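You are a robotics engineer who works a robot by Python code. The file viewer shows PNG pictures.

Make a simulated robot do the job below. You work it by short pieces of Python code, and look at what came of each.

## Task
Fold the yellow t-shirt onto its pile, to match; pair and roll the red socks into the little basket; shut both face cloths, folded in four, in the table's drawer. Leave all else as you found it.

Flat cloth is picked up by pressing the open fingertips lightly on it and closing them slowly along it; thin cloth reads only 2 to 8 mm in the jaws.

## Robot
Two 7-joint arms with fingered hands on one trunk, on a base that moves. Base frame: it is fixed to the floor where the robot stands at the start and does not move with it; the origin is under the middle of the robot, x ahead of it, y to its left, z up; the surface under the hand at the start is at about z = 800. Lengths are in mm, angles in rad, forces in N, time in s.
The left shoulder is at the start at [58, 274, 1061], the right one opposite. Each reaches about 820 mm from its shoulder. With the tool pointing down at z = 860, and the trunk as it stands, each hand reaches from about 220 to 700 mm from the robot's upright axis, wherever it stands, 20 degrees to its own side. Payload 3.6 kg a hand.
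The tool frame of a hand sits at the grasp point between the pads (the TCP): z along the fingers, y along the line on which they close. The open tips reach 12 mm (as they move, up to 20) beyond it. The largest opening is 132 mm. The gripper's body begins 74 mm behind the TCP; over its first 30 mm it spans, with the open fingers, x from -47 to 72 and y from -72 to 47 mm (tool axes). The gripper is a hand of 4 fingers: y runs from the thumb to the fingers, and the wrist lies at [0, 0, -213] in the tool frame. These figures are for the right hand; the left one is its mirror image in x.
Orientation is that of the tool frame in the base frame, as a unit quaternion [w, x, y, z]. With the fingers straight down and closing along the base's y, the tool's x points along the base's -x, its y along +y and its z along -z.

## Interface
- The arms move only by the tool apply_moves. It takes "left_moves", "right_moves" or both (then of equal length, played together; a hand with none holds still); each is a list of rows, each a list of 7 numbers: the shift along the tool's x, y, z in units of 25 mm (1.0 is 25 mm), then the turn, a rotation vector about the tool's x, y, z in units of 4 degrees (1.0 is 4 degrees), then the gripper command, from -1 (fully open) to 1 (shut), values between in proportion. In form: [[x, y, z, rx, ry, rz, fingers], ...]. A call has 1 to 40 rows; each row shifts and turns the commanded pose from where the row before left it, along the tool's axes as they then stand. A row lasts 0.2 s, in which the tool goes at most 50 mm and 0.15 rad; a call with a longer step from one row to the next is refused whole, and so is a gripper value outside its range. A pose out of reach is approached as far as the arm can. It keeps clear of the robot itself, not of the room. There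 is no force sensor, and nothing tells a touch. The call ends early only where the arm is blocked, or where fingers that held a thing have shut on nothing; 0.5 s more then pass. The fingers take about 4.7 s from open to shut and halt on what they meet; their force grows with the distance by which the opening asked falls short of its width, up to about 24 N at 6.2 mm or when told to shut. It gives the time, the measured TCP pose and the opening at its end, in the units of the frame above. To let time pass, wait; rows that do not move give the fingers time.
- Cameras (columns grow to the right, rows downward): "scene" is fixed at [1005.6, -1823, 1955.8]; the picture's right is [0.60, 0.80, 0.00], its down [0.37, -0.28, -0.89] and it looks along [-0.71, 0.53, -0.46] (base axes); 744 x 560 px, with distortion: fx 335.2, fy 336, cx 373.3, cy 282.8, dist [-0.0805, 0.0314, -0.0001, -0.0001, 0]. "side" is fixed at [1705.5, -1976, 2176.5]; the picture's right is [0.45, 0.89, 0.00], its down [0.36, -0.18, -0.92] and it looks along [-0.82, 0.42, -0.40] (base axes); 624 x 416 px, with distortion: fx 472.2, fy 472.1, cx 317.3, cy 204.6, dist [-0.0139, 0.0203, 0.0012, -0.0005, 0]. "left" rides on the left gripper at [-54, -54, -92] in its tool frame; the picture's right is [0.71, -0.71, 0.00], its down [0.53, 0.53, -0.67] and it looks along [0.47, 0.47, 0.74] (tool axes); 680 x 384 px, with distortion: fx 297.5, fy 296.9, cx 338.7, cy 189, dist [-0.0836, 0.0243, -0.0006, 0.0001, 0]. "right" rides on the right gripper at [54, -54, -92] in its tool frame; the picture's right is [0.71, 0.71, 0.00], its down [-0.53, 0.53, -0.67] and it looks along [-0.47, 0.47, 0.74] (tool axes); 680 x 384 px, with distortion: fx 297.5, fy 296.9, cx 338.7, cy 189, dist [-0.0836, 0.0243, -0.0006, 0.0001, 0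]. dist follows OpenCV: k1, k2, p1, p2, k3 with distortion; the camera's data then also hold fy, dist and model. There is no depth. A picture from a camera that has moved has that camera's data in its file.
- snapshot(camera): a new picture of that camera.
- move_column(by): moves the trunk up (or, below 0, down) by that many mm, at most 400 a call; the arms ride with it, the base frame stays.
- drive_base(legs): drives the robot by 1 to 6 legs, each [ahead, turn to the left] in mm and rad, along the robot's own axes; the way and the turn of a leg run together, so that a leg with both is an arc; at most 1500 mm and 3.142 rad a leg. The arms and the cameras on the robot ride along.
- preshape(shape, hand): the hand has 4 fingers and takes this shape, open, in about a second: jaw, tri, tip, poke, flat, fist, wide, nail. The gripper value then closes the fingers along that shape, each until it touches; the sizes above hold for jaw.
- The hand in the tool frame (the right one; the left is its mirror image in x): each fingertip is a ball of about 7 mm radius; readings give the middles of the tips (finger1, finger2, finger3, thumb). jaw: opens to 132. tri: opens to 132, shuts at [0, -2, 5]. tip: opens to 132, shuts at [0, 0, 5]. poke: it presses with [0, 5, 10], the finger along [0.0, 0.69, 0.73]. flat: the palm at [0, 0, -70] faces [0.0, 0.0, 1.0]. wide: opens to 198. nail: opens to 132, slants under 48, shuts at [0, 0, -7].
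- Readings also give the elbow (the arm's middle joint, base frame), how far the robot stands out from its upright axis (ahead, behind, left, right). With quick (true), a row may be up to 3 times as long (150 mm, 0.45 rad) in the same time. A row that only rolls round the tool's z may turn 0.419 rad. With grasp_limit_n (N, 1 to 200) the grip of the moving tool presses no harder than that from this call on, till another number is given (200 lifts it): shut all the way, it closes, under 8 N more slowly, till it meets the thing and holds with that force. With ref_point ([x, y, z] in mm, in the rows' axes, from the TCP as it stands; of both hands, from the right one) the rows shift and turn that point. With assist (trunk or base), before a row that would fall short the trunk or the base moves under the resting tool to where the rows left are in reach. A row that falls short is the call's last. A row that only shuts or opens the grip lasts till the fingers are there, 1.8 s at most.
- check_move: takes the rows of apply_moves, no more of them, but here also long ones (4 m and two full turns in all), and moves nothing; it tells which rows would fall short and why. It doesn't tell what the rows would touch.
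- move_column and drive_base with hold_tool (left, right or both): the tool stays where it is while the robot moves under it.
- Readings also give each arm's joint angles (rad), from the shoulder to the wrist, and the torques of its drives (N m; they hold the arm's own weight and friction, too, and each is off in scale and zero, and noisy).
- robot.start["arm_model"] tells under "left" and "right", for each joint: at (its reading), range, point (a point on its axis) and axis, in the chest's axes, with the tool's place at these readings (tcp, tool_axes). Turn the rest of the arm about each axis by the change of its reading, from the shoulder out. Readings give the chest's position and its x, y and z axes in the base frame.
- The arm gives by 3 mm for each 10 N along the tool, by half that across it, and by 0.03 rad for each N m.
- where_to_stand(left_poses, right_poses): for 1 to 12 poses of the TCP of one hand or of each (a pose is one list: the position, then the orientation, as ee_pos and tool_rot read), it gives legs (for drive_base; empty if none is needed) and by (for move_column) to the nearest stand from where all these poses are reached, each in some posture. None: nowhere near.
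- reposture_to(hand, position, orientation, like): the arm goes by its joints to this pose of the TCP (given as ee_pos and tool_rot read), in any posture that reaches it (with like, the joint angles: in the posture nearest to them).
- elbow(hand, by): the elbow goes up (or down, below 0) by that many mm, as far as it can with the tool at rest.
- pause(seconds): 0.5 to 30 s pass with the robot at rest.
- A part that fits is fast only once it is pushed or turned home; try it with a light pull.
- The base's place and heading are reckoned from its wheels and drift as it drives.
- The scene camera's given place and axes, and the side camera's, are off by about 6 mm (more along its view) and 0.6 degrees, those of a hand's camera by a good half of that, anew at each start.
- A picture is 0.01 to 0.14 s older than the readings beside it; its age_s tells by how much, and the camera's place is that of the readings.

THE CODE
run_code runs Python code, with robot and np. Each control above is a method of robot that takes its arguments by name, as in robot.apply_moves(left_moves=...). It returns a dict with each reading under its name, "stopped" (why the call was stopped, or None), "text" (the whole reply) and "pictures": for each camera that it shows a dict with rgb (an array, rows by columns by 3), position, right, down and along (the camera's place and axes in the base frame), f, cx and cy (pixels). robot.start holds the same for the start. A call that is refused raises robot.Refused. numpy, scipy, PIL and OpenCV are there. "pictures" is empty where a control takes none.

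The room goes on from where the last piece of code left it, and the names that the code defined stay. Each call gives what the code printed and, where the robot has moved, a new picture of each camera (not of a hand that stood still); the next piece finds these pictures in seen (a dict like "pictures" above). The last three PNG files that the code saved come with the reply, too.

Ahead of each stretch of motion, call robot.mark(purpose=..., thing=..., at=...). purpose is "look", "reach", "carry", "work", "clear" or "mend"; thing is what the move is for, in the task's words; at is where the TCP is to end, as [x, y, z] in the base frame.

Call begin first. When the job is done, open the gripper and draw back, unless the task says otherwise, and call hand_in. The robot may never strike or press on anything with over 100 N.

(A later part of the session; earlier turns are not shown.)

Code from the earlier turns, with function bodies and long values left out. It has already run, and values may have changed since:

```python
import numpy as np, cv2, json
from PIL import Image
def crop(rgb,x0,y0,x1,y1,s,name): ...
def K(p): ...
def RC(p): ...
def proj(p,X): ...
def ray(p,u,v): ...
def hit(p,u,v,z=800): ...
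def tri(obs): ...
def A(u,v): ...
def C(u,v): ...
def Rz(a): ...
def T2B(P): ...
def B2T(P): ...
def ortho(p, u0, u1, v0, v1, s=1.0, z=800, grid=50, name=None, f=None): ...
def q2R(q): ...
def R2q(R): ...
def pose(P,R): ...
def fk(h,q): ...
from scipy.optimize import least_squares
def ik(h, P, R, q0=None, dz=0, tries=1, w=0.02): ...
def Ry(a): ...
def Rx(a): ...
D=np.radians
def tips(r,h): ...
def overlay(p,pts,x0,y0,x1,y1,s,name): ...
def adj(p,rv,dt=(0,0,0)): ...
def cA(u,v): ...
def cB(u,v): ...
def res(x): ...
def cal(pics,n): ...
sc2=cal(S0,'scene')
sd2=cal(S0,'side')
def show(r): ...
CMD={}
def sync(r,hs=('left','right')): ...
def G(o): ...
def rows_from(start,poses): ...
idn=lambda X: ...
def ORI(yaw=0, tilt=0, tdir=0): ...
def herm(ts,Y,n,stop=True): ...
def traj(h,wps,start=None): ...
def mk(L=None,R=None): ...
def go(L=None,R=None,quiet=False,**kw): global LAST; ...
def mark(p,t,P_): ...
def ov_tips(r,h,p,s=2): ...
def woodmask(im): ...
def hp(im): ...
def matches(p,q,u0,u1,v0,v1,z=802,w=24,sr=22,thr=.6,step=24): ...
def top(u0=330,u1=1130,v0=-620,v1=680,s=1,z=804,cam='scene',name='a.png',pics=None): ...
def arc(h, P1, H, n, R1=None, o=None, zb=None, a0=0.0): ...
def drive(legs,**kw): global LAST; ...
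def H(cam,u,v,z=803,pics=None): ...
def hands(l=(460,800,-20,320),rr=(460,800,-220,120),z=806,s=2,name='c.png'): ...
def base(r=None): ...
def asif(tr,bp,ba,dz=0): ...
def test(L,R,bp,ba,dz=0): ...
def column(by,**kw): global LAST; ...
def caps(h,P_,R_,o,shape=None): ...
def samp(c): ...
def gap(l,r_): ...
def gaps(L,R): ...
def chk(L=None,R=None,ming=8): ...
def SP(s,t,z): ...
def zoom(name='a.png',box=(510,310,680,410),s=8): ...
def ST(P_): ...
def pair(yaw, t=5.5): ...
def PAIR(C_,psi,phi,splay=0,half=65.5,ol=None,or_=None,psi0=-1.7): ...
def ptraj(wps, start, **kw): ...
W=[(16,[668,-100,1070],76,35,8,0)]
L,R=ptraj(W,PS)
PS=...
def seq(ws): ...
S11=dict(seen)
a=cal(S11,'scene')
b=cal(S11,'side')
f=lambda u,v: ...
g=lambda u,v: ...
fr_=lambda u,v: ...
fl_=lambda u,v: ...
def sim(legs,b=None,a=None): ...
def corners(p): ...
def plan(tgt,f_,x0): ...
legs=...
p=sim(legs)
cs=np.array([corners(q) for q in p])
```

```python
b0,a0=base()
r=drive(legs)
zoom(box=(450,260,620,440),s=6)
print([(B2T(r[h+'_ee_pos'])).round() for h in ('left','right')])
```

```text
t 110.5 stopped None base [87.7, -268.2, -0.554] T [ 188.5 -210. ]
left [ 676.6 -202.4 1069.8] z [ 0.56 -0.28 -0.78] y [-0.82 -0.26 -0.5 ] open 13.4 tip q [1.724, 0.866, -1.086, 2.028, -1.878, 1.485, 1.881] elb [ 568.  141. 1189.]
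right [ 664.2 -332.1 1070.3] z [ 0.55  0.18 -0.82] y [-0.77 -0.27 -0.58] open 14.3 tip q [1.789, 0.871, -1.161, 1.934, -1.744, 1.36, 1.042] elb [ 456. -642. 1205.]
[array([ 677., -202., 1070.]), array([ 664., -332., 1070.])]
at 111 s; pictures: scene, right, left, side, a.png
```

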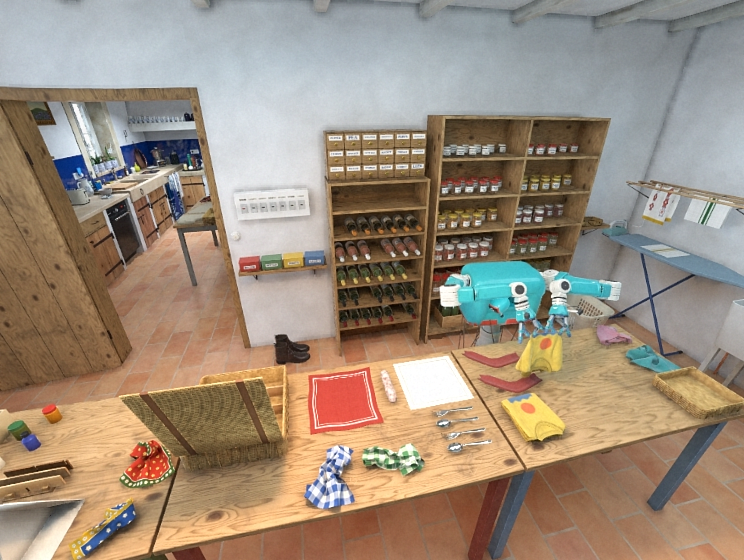

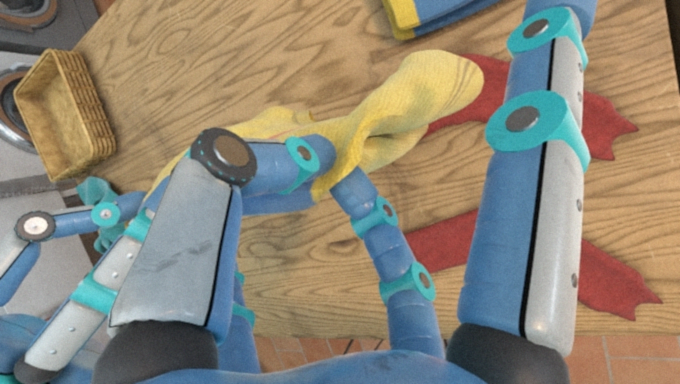

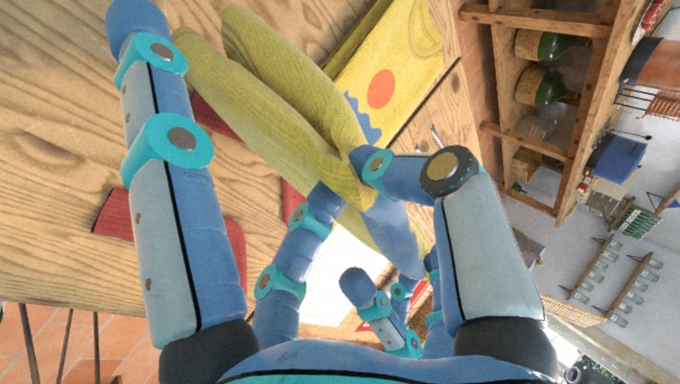

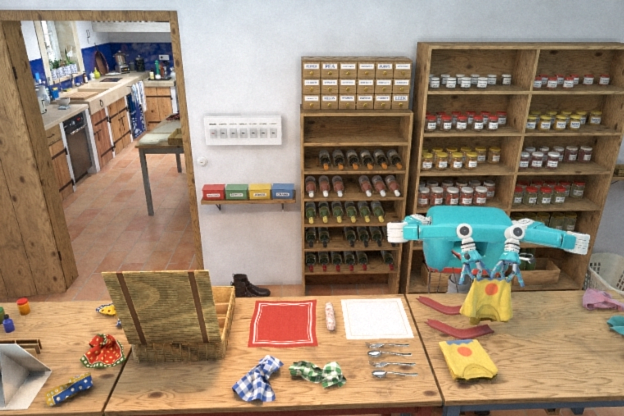

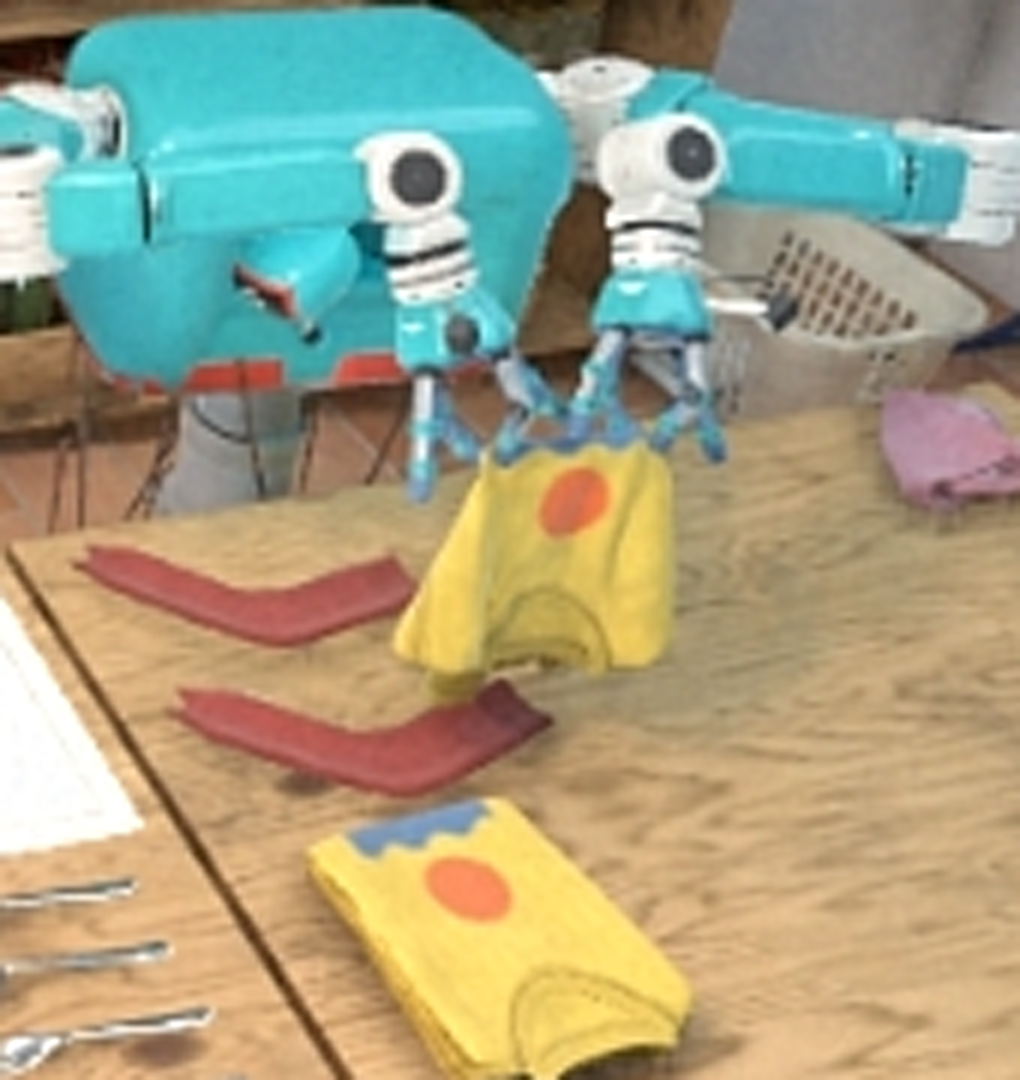

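```python
S12=dict(seen)
print('sun',H('left',381,89,840),'pile nearL top',H('right',400,30,842),H('right',398,37,815))
i1=ortho(seen['left'],680,1040,-560,-240,1.8,z=840);i2=ortho(cal(seen,'scene'),680,1040,-560,-240,1.8,z=840)
Image.fromarray(np.hstack([i1,i2])).save('a.png')
i1=ortho(seen['right'],360,800,-580,-200,1.6,z=806);i2=ortho(sc2,360,800,-580,-200,1.6,z=806)
Image.fromarray(np.hstack([i1,i2])).save('b.png')
```

```text
sun [ 848.9 -412.5  840. ] pile nearL top [ 778.4 -342.   842. ] [ 780.6 -334.   815. ]
at 111 s; pictures: a.png, b.png
```

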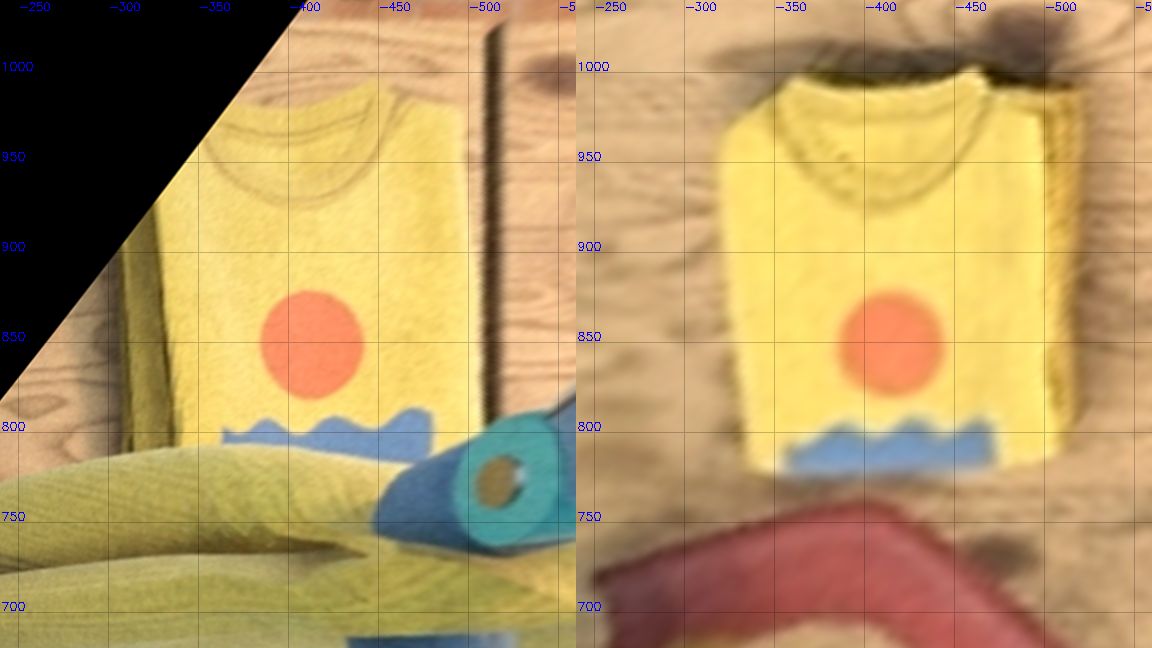

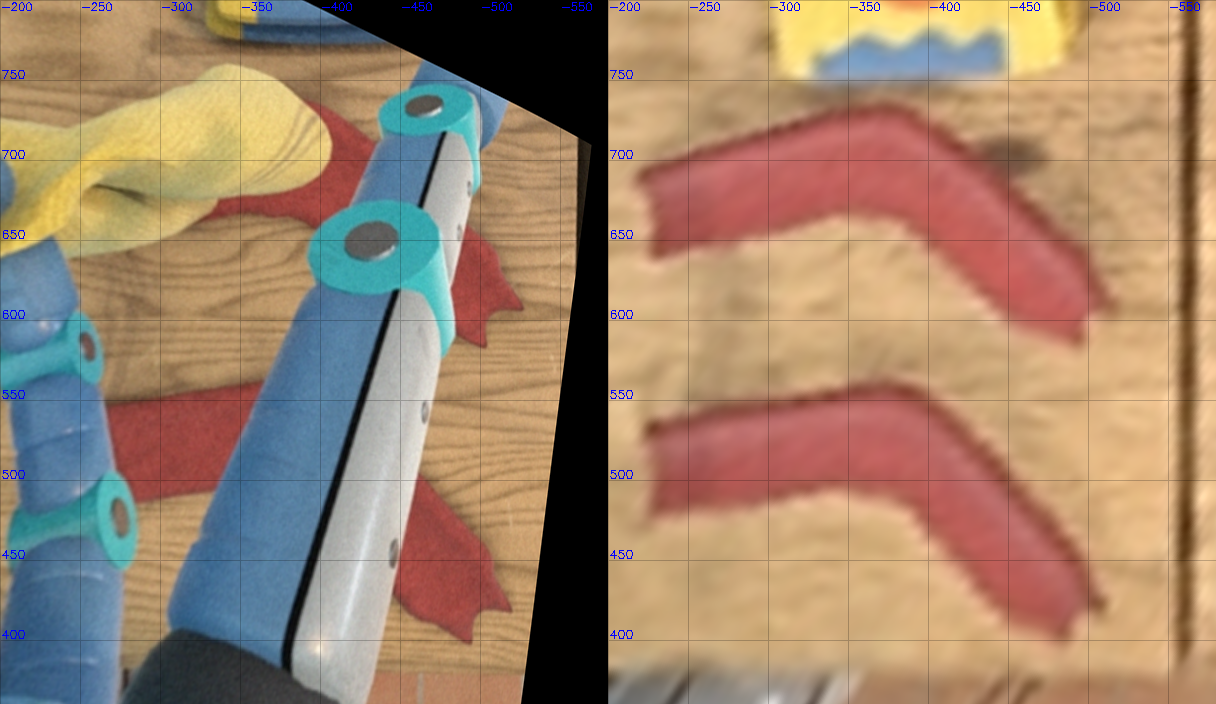

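```python
def pstate(phi,sp):
    l,r_=CMD['left'][0],CMD['right'][0];d=l-r_
    return ((l+r_)/2,np.degrees(np.arctan2(d[1],d[0])),phi,sp,0)
PS=pstate(35,8);print(PS)
W=[(9,[810,-360,1090],92,50,12,0),(18,[948,-401,1078],95,62,14,0)]
L,R=ptraj(W,PS)
if chk(L,R): r=go(L,R);PS=W[-1][1:]
zoom(box=(480,290,620,450),s=7)
```

```text
(array([ 670.40386497, -267.23765236, 1070.05      ]), np.float64(84.540433485859), 35, 8, 0)
gaps [22, 22, 22, 23, 23, 24, 25, 25, 26, 26, 26, 27, 27, 27, 28, 28, 28, 28]
left_moves 18 max step 24.0 max rot 0.041
right_moves 18 max step 26.1 max rot 0.048
every row is in reach
left at [ 942.6 -335.1 1078.2] err [0.3 0.6 0.2] [-0.002 -0.001 -0.002] open 12.9 tips [[-84.2, -0.7, 0.8], [-0.2, 5.2, 1.0], [74.9, -0.1, 3.5], [0.3, -9.1, 4.0]] q [ 1.78  0.18 -1.28  0.63 -2.36  0.82  1.51]
right at [ 953.6 -465.7 1079.1] err [-0.1  0.6  1.1] [-0.001  0.003 -0.004] open 12.3 tips [[83.6, 0.6, 0.8], [0.2, 4.5, 0.9], [-83.8, 0.7, 0.9], [0.6, -8.7, 4.4]] q [ 1.59  0.55 -0.92  0.59 -1.49  0.76 -0.56]
at 118 s; pictures: scene, right, left, side, a.png
```

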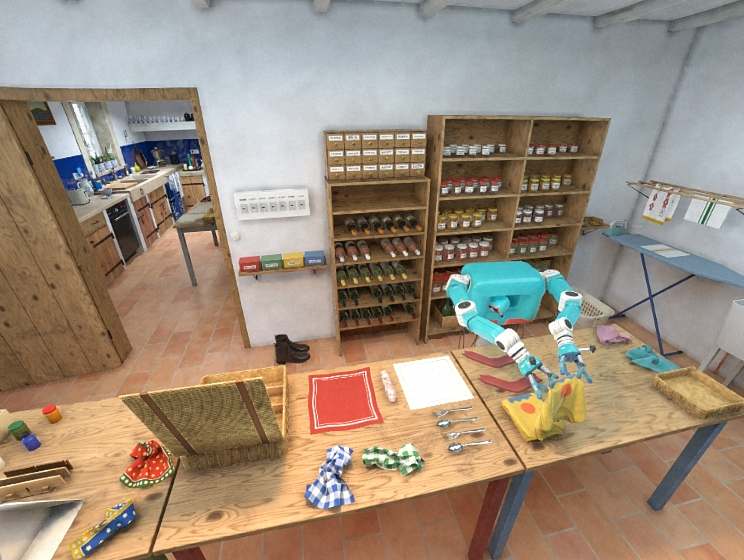

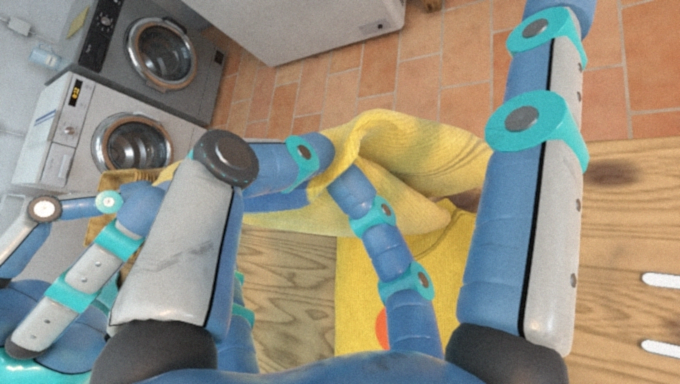

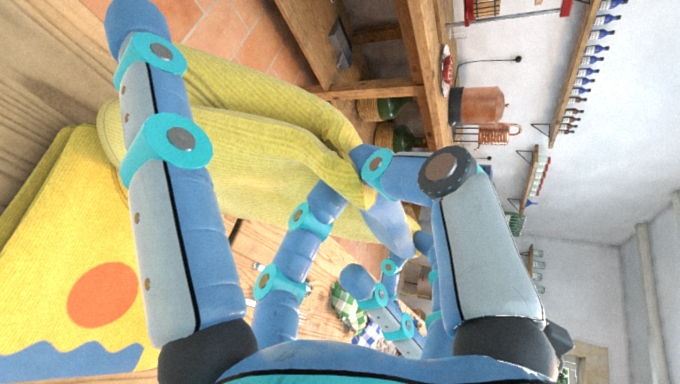

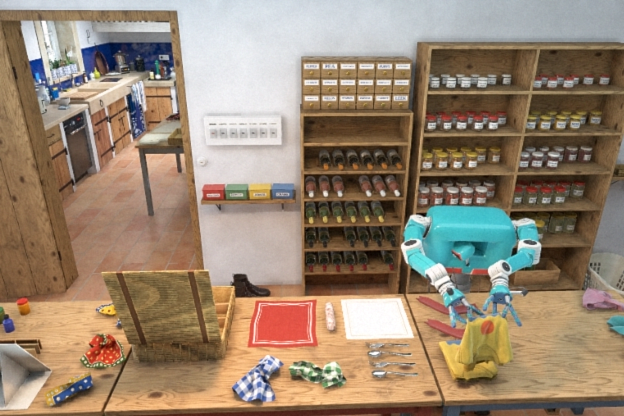

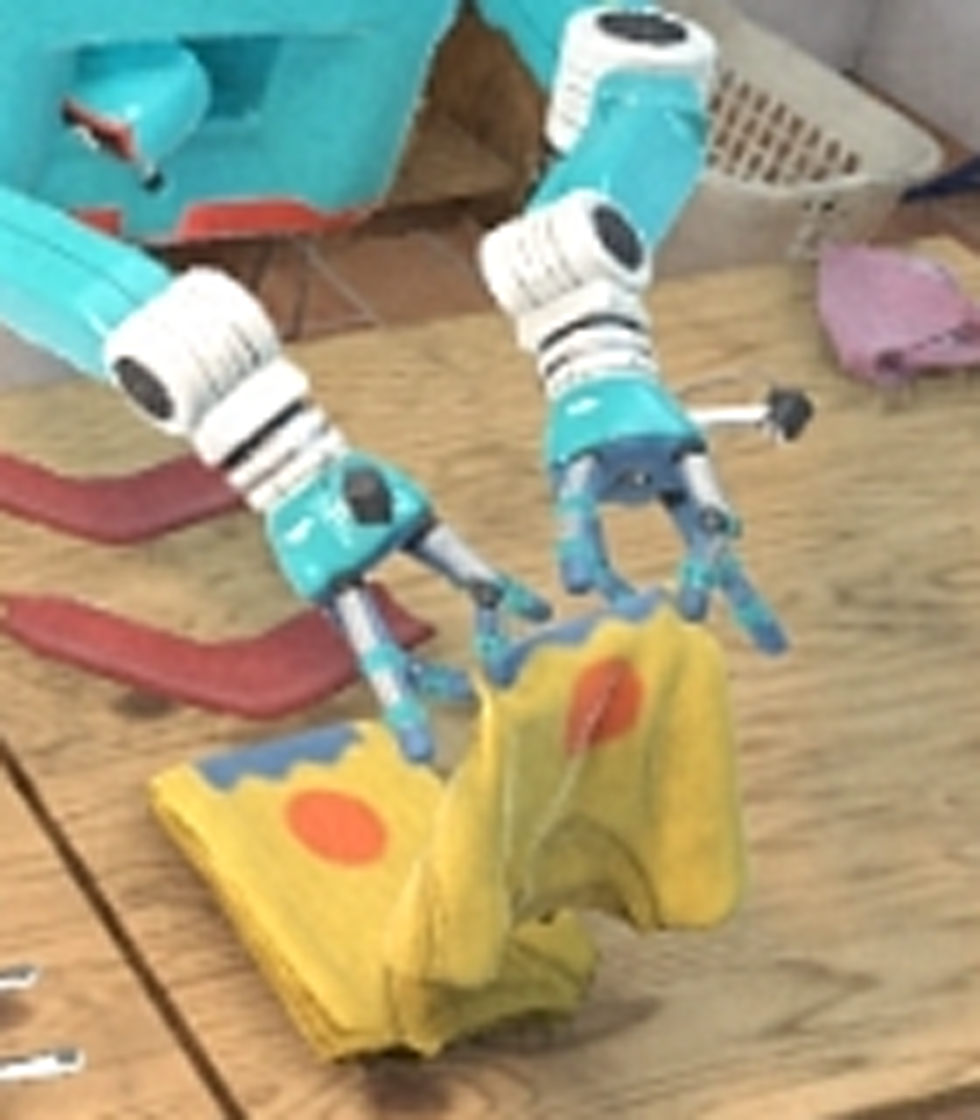

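```python
S13=dict(seen)
crop(seen['right']['rgb'],220,90,540,290,4,'b.png');crop(seen['left']['rgb'],20,20,400,260,3.4,'c.png');crop(seen['side']['rgb'],430,300,530,390,11,'a.png')
for z in (860,880,900): print(z,'R hem',H('right',452,213,z),'L hem',H('left',100,110,z),H('right',243,222,z))
print('pile collar',H('right',475,213,845),H('right',337,240,845))
```

```text
860 R hem [ 973.4 -469.1  860. ] L hem [ 975.8 -317.3  860. ] [ 943.5 -160.1  860. ]
880 R hem [ 970.6 -472.9  880. ] L hem [ 969.7 -311.9  880. ] [ 942.5 -183.3  880. ]
900 R hem [ 967.7 -476.6  900. ] L hem [ 963.5 -306.4  900. ] [ 941.5 -206.5  900. ]
pile collar [ 976.6 -489.7  845. ] [ 933.3 -325.7  845. ]
at 118 s; pictures: b.png, c.png, a.png
```

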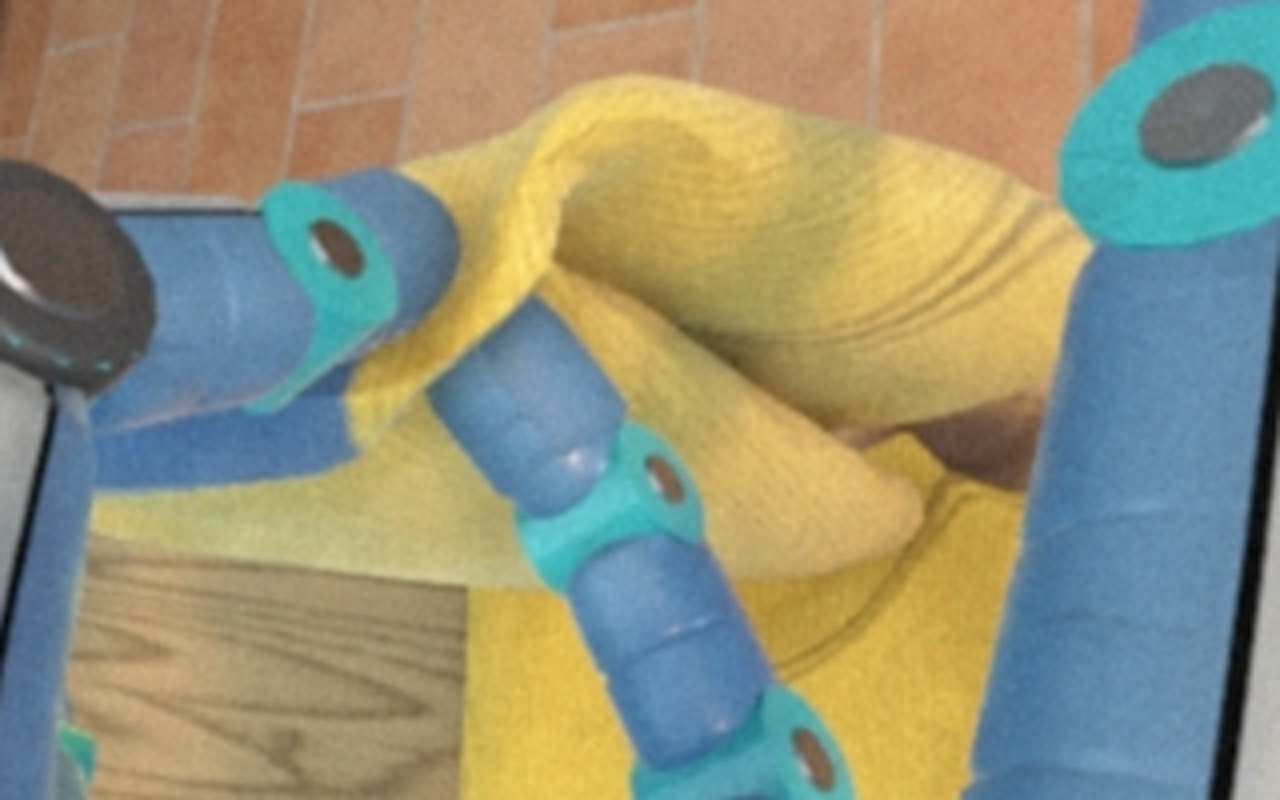

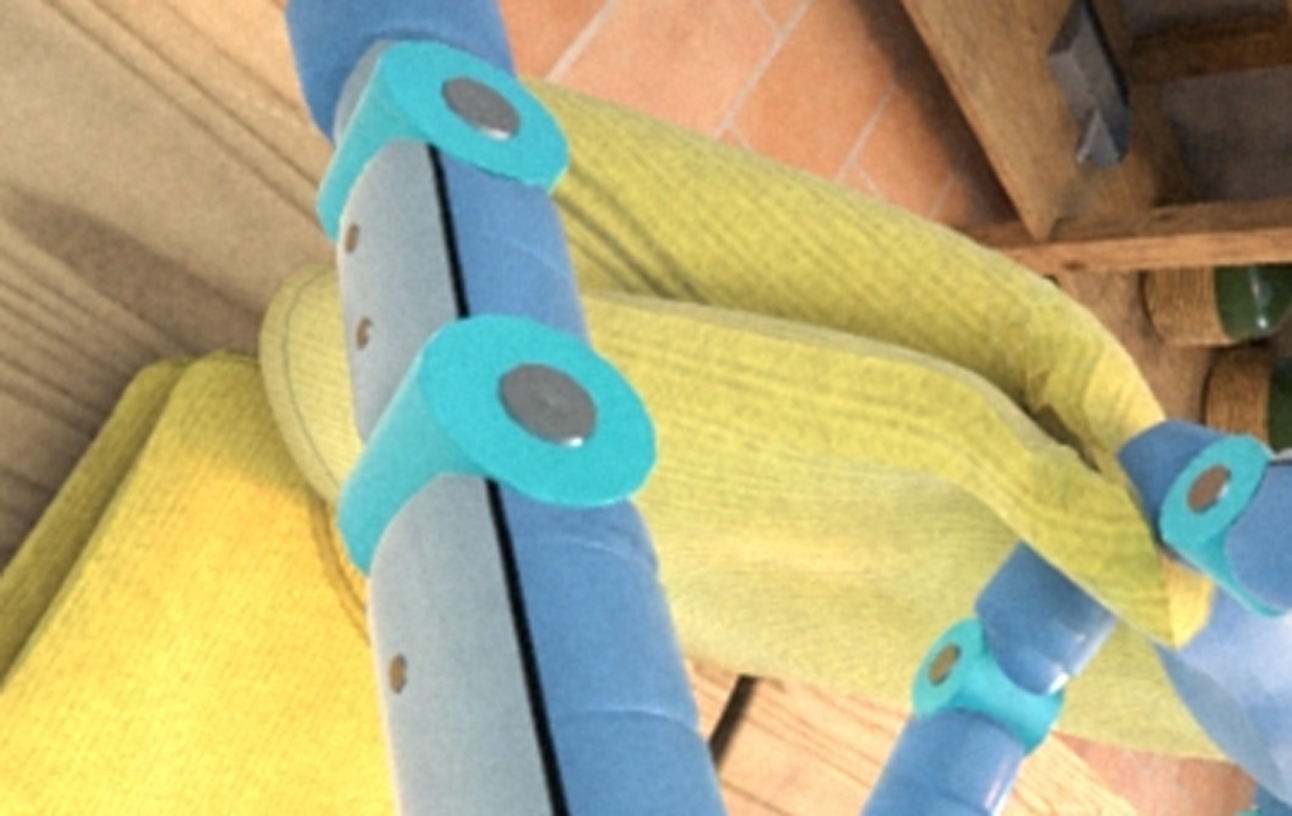

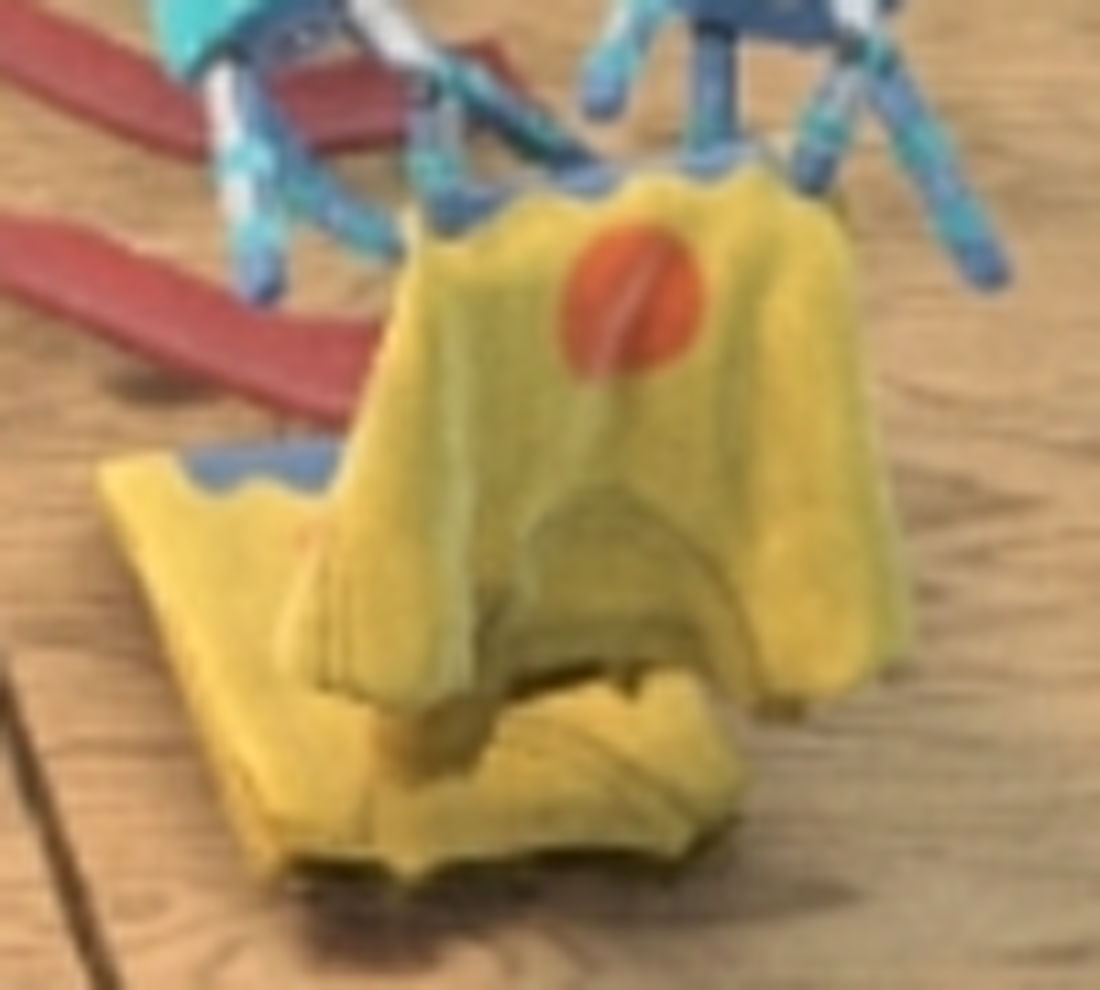

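```python
W=[(4,[953,-414,1062],95,62,14,0),(8,[922,-415,1034],95,60,13,0),(13,[850,-417,975],95,53,10,0),(18,[803,-419,905],95,43,7,0),(22,[789,-420,866],95,36,5,0)]
L,R=ptraj(W,PS)
if chk(L,R): r=go(L,R);PS=W[-1][1:]
zoom(box=(480,330,600,460),s=8)
top(700,1060,-600,-220,2.5,z=860,name='b.png');
```

```text
gaps [28, 28, 28, 28, 28, 28, 27, 27, 26, 26, 25, 24, 24, 23, 22, 22, 21, 21, 21, 20, 20, 19]
left_moves 22 max step 20.3 max rot 0.042
right_moves 22 max step 20.3 max rot 0.042
every row is in reach
left at [ 783.5 -354.8  866.1] err [ 0.2 -0.   0.1] [ 0.001 -0.001  0.001] open 12.9 tips [[-84.2, -0.7, 0.8], [-0.2, 5.2, 1.0], [74.9, -0.1, 3.5], [0.3, -9.1, 4.0]] q [ 1.55  0.15 -1.34  1.09 -2.31  1.24  1.9 ]
right at [ 795.  -485.4  866. ] err [ 0.3 -0.1  0. ] [ 0.001 -0.007  0.007] open 12.3 tips [[83.6, 0.6, 0.8], [0.2, 4.5, 0.9], [-83.8, 0.7, 0.9], [0.0, -8.5, 2.0]] q [ 1.31  0.91 -1.24  1.47 -1.86  0.87  0.27]
at 123 s; pictures: scene, right, left, side, a.png, b.png
```

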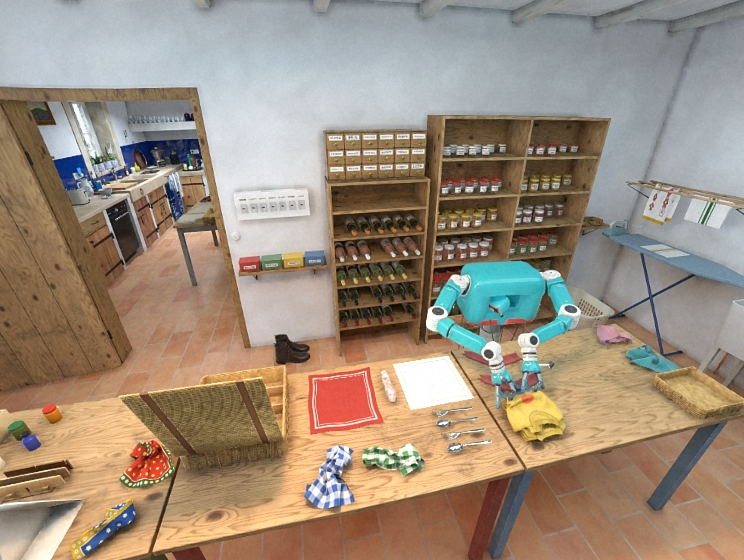

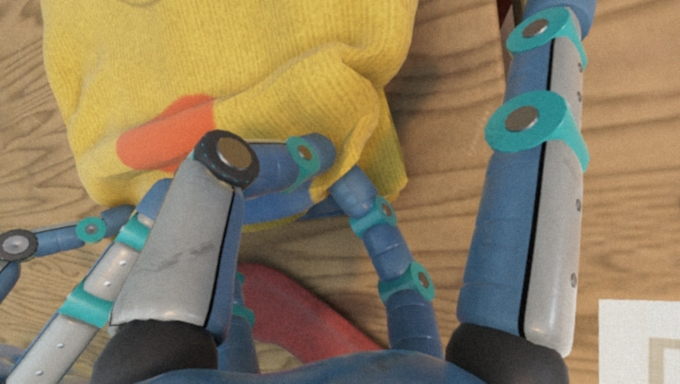

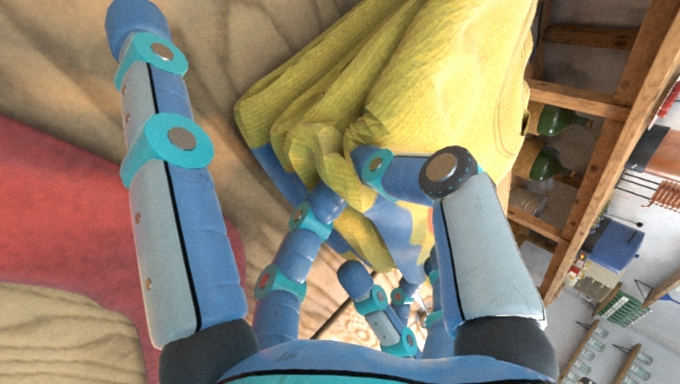

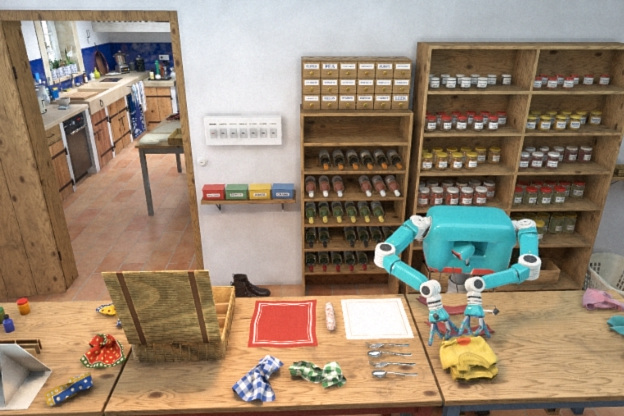

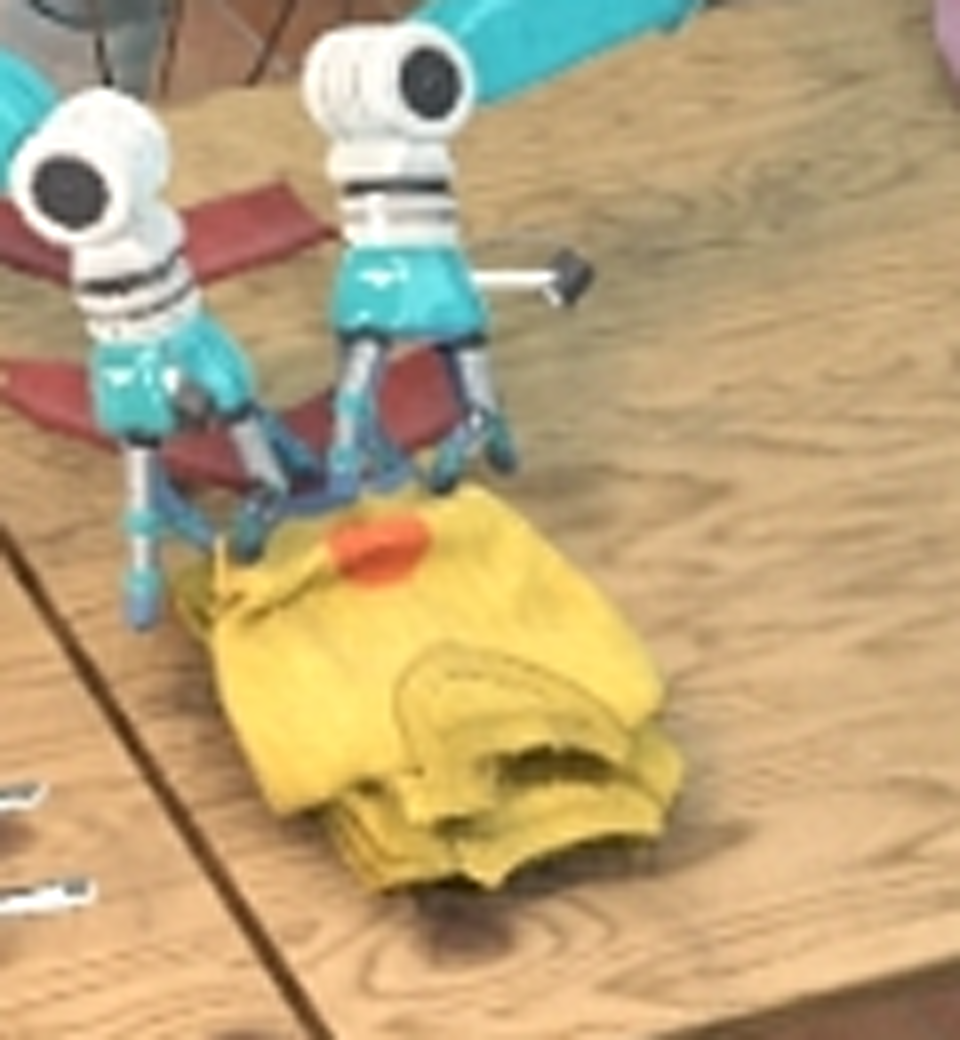

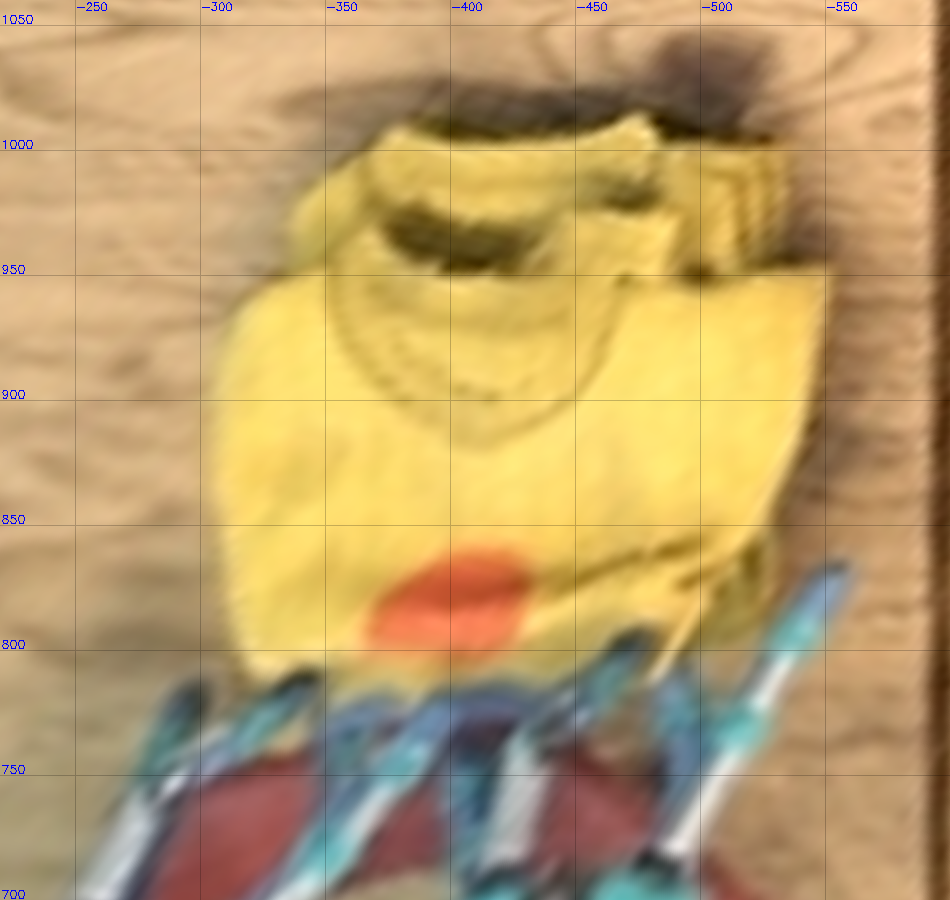

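```python
S14=dict(seen)
crop(seen['side']['rgb'],425,315,515,390,12,'a.png');crop(seen['scene']['rgb'],490,380,580,450,12,'b.png')
i1=ortho(cal(seen,'scene'),740,1040,-580,-270,2.2,z=875);i2=ortho(cal(seen,'side'),740,1040,-580,-270,2.2,z=875)
Image.fromarray(np.hstack([i1,i2])).save('c.png')
```

```text
at 123 s; pictures: a.png, b.png, c.png
```

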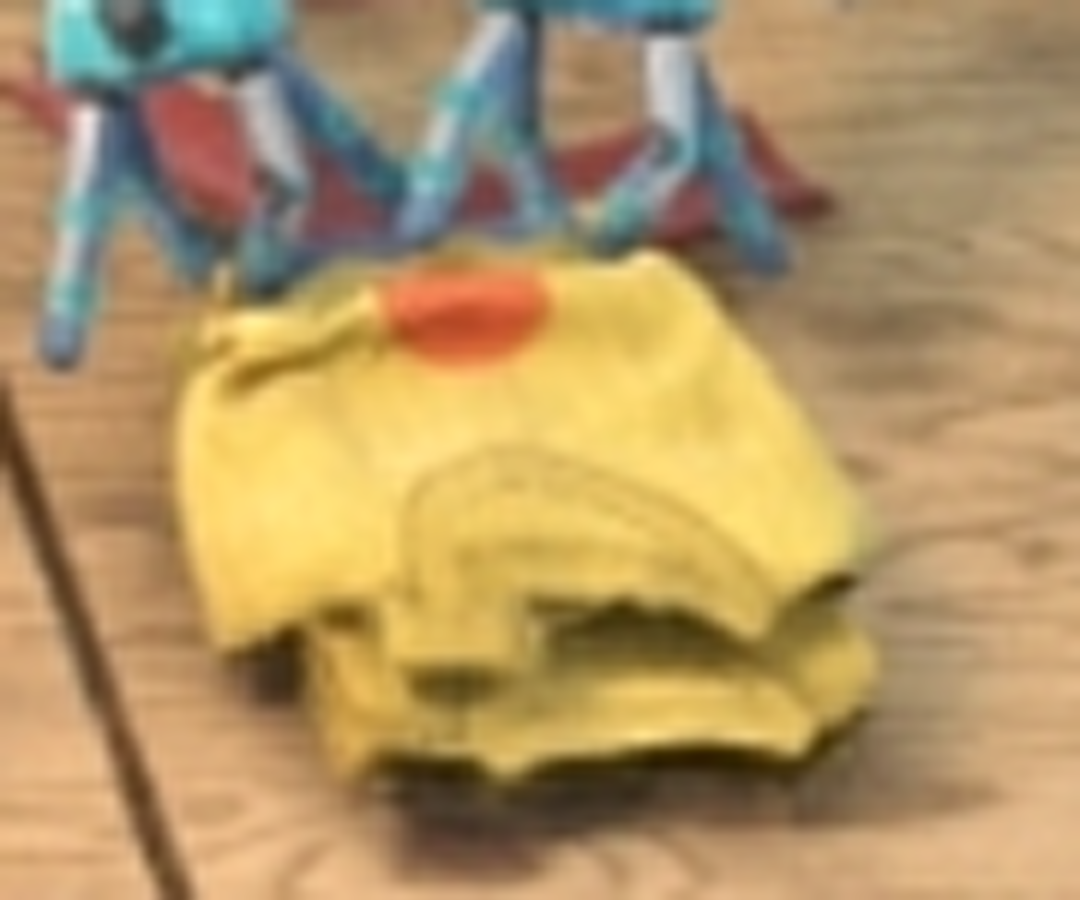

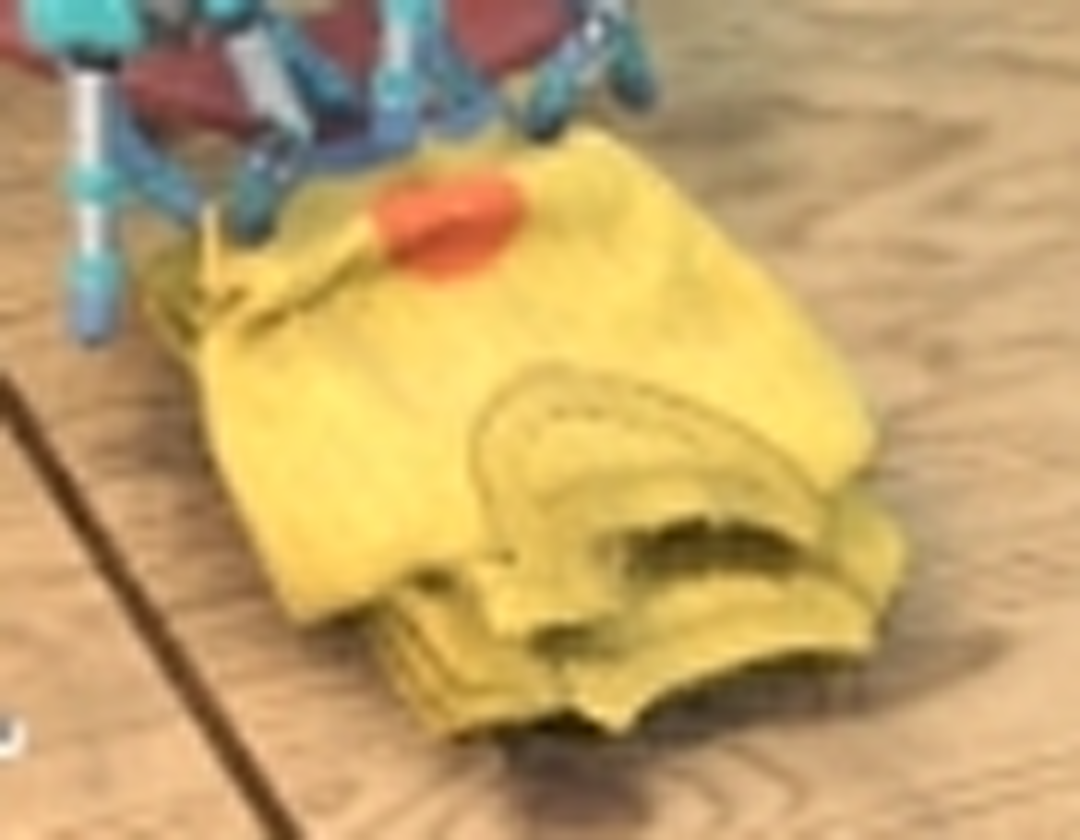

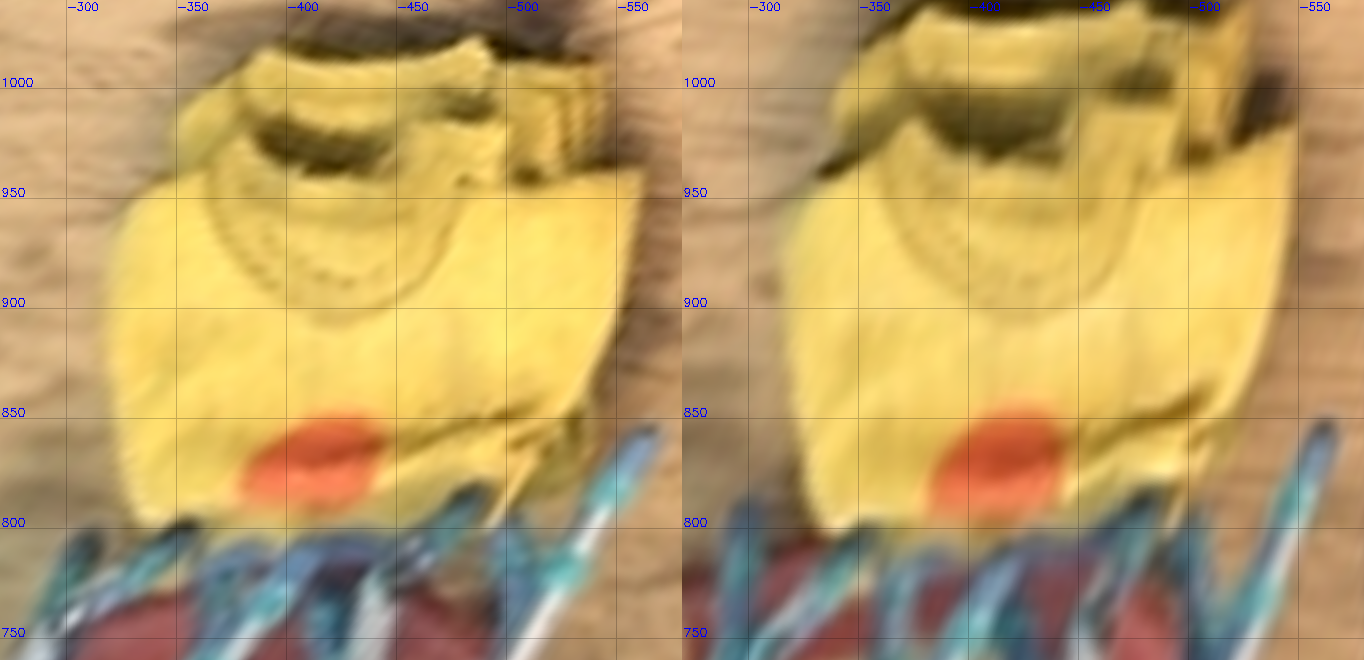

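```python
W=[(3,[781,-420,863],94,36,5,0),(7,[777,-420,865],94,36,5,22),(10,[760,-420,885],94,34,5,28),(15,[735,-420,950],94,25,5,28)]
L,R=ptraj(W,PS)
mark('clear','yellow t-shirt',[735,-420,950])
if chk(L,R): r=go(L,R);PS=W[-1][1:]
def both(box=(740,1040,-580,-270),z=865,s=2.2,name='c.png'):
    P_={c:robot.snapshot(camera=c)['pictures'][c] for c in ('scene','side')}
    Image.fromarray(np.hstack([ortho(cal(P_,c),*box,s,z=z) for c in P_])).save(name);return P_
both();zoom(box=(490,380,580,450),s=12)
```

```text
gaps [19, 19, 19, 19, 18, 18, 18, 18, 17, 17, 17, 17, 17, 17, 17]
left_moves 15 max step 18.2 max rot 0.043
right_moves 15 max step 18.2 max rot 0.043
every row is in reach
left at [ 730.5 -354.   950. ] err [ 0.1  0.6 -0. ] [-0.    -0.004  0.001] open 26.9 tips [[-93.6, -0.1, -6.1], [-0.2, 21.5, 4.6], [93.3, -0.7, -6.0], [0.5, -20.2, 4.9]] q [ 1.66  0.23 -1.17  1.25 -2.06  1.47  1.85]
right at [ 739.6 -485.3  950.8] err [0.1 0.  0.8] [-0.004 -0.001  0.001] open 26.9 tips [[96.1, -0.3, -10.0], [-0.2, 20.0, 5.7], [-90.4, 0.1, -3.8], [0.4, -21.3, 6.3]] q [ 1.49  1.02 -1.21  1.6  -1.59  1.19  0.32]
at 127 s; pictures: scene, right, left, side, c.png, a.png
```

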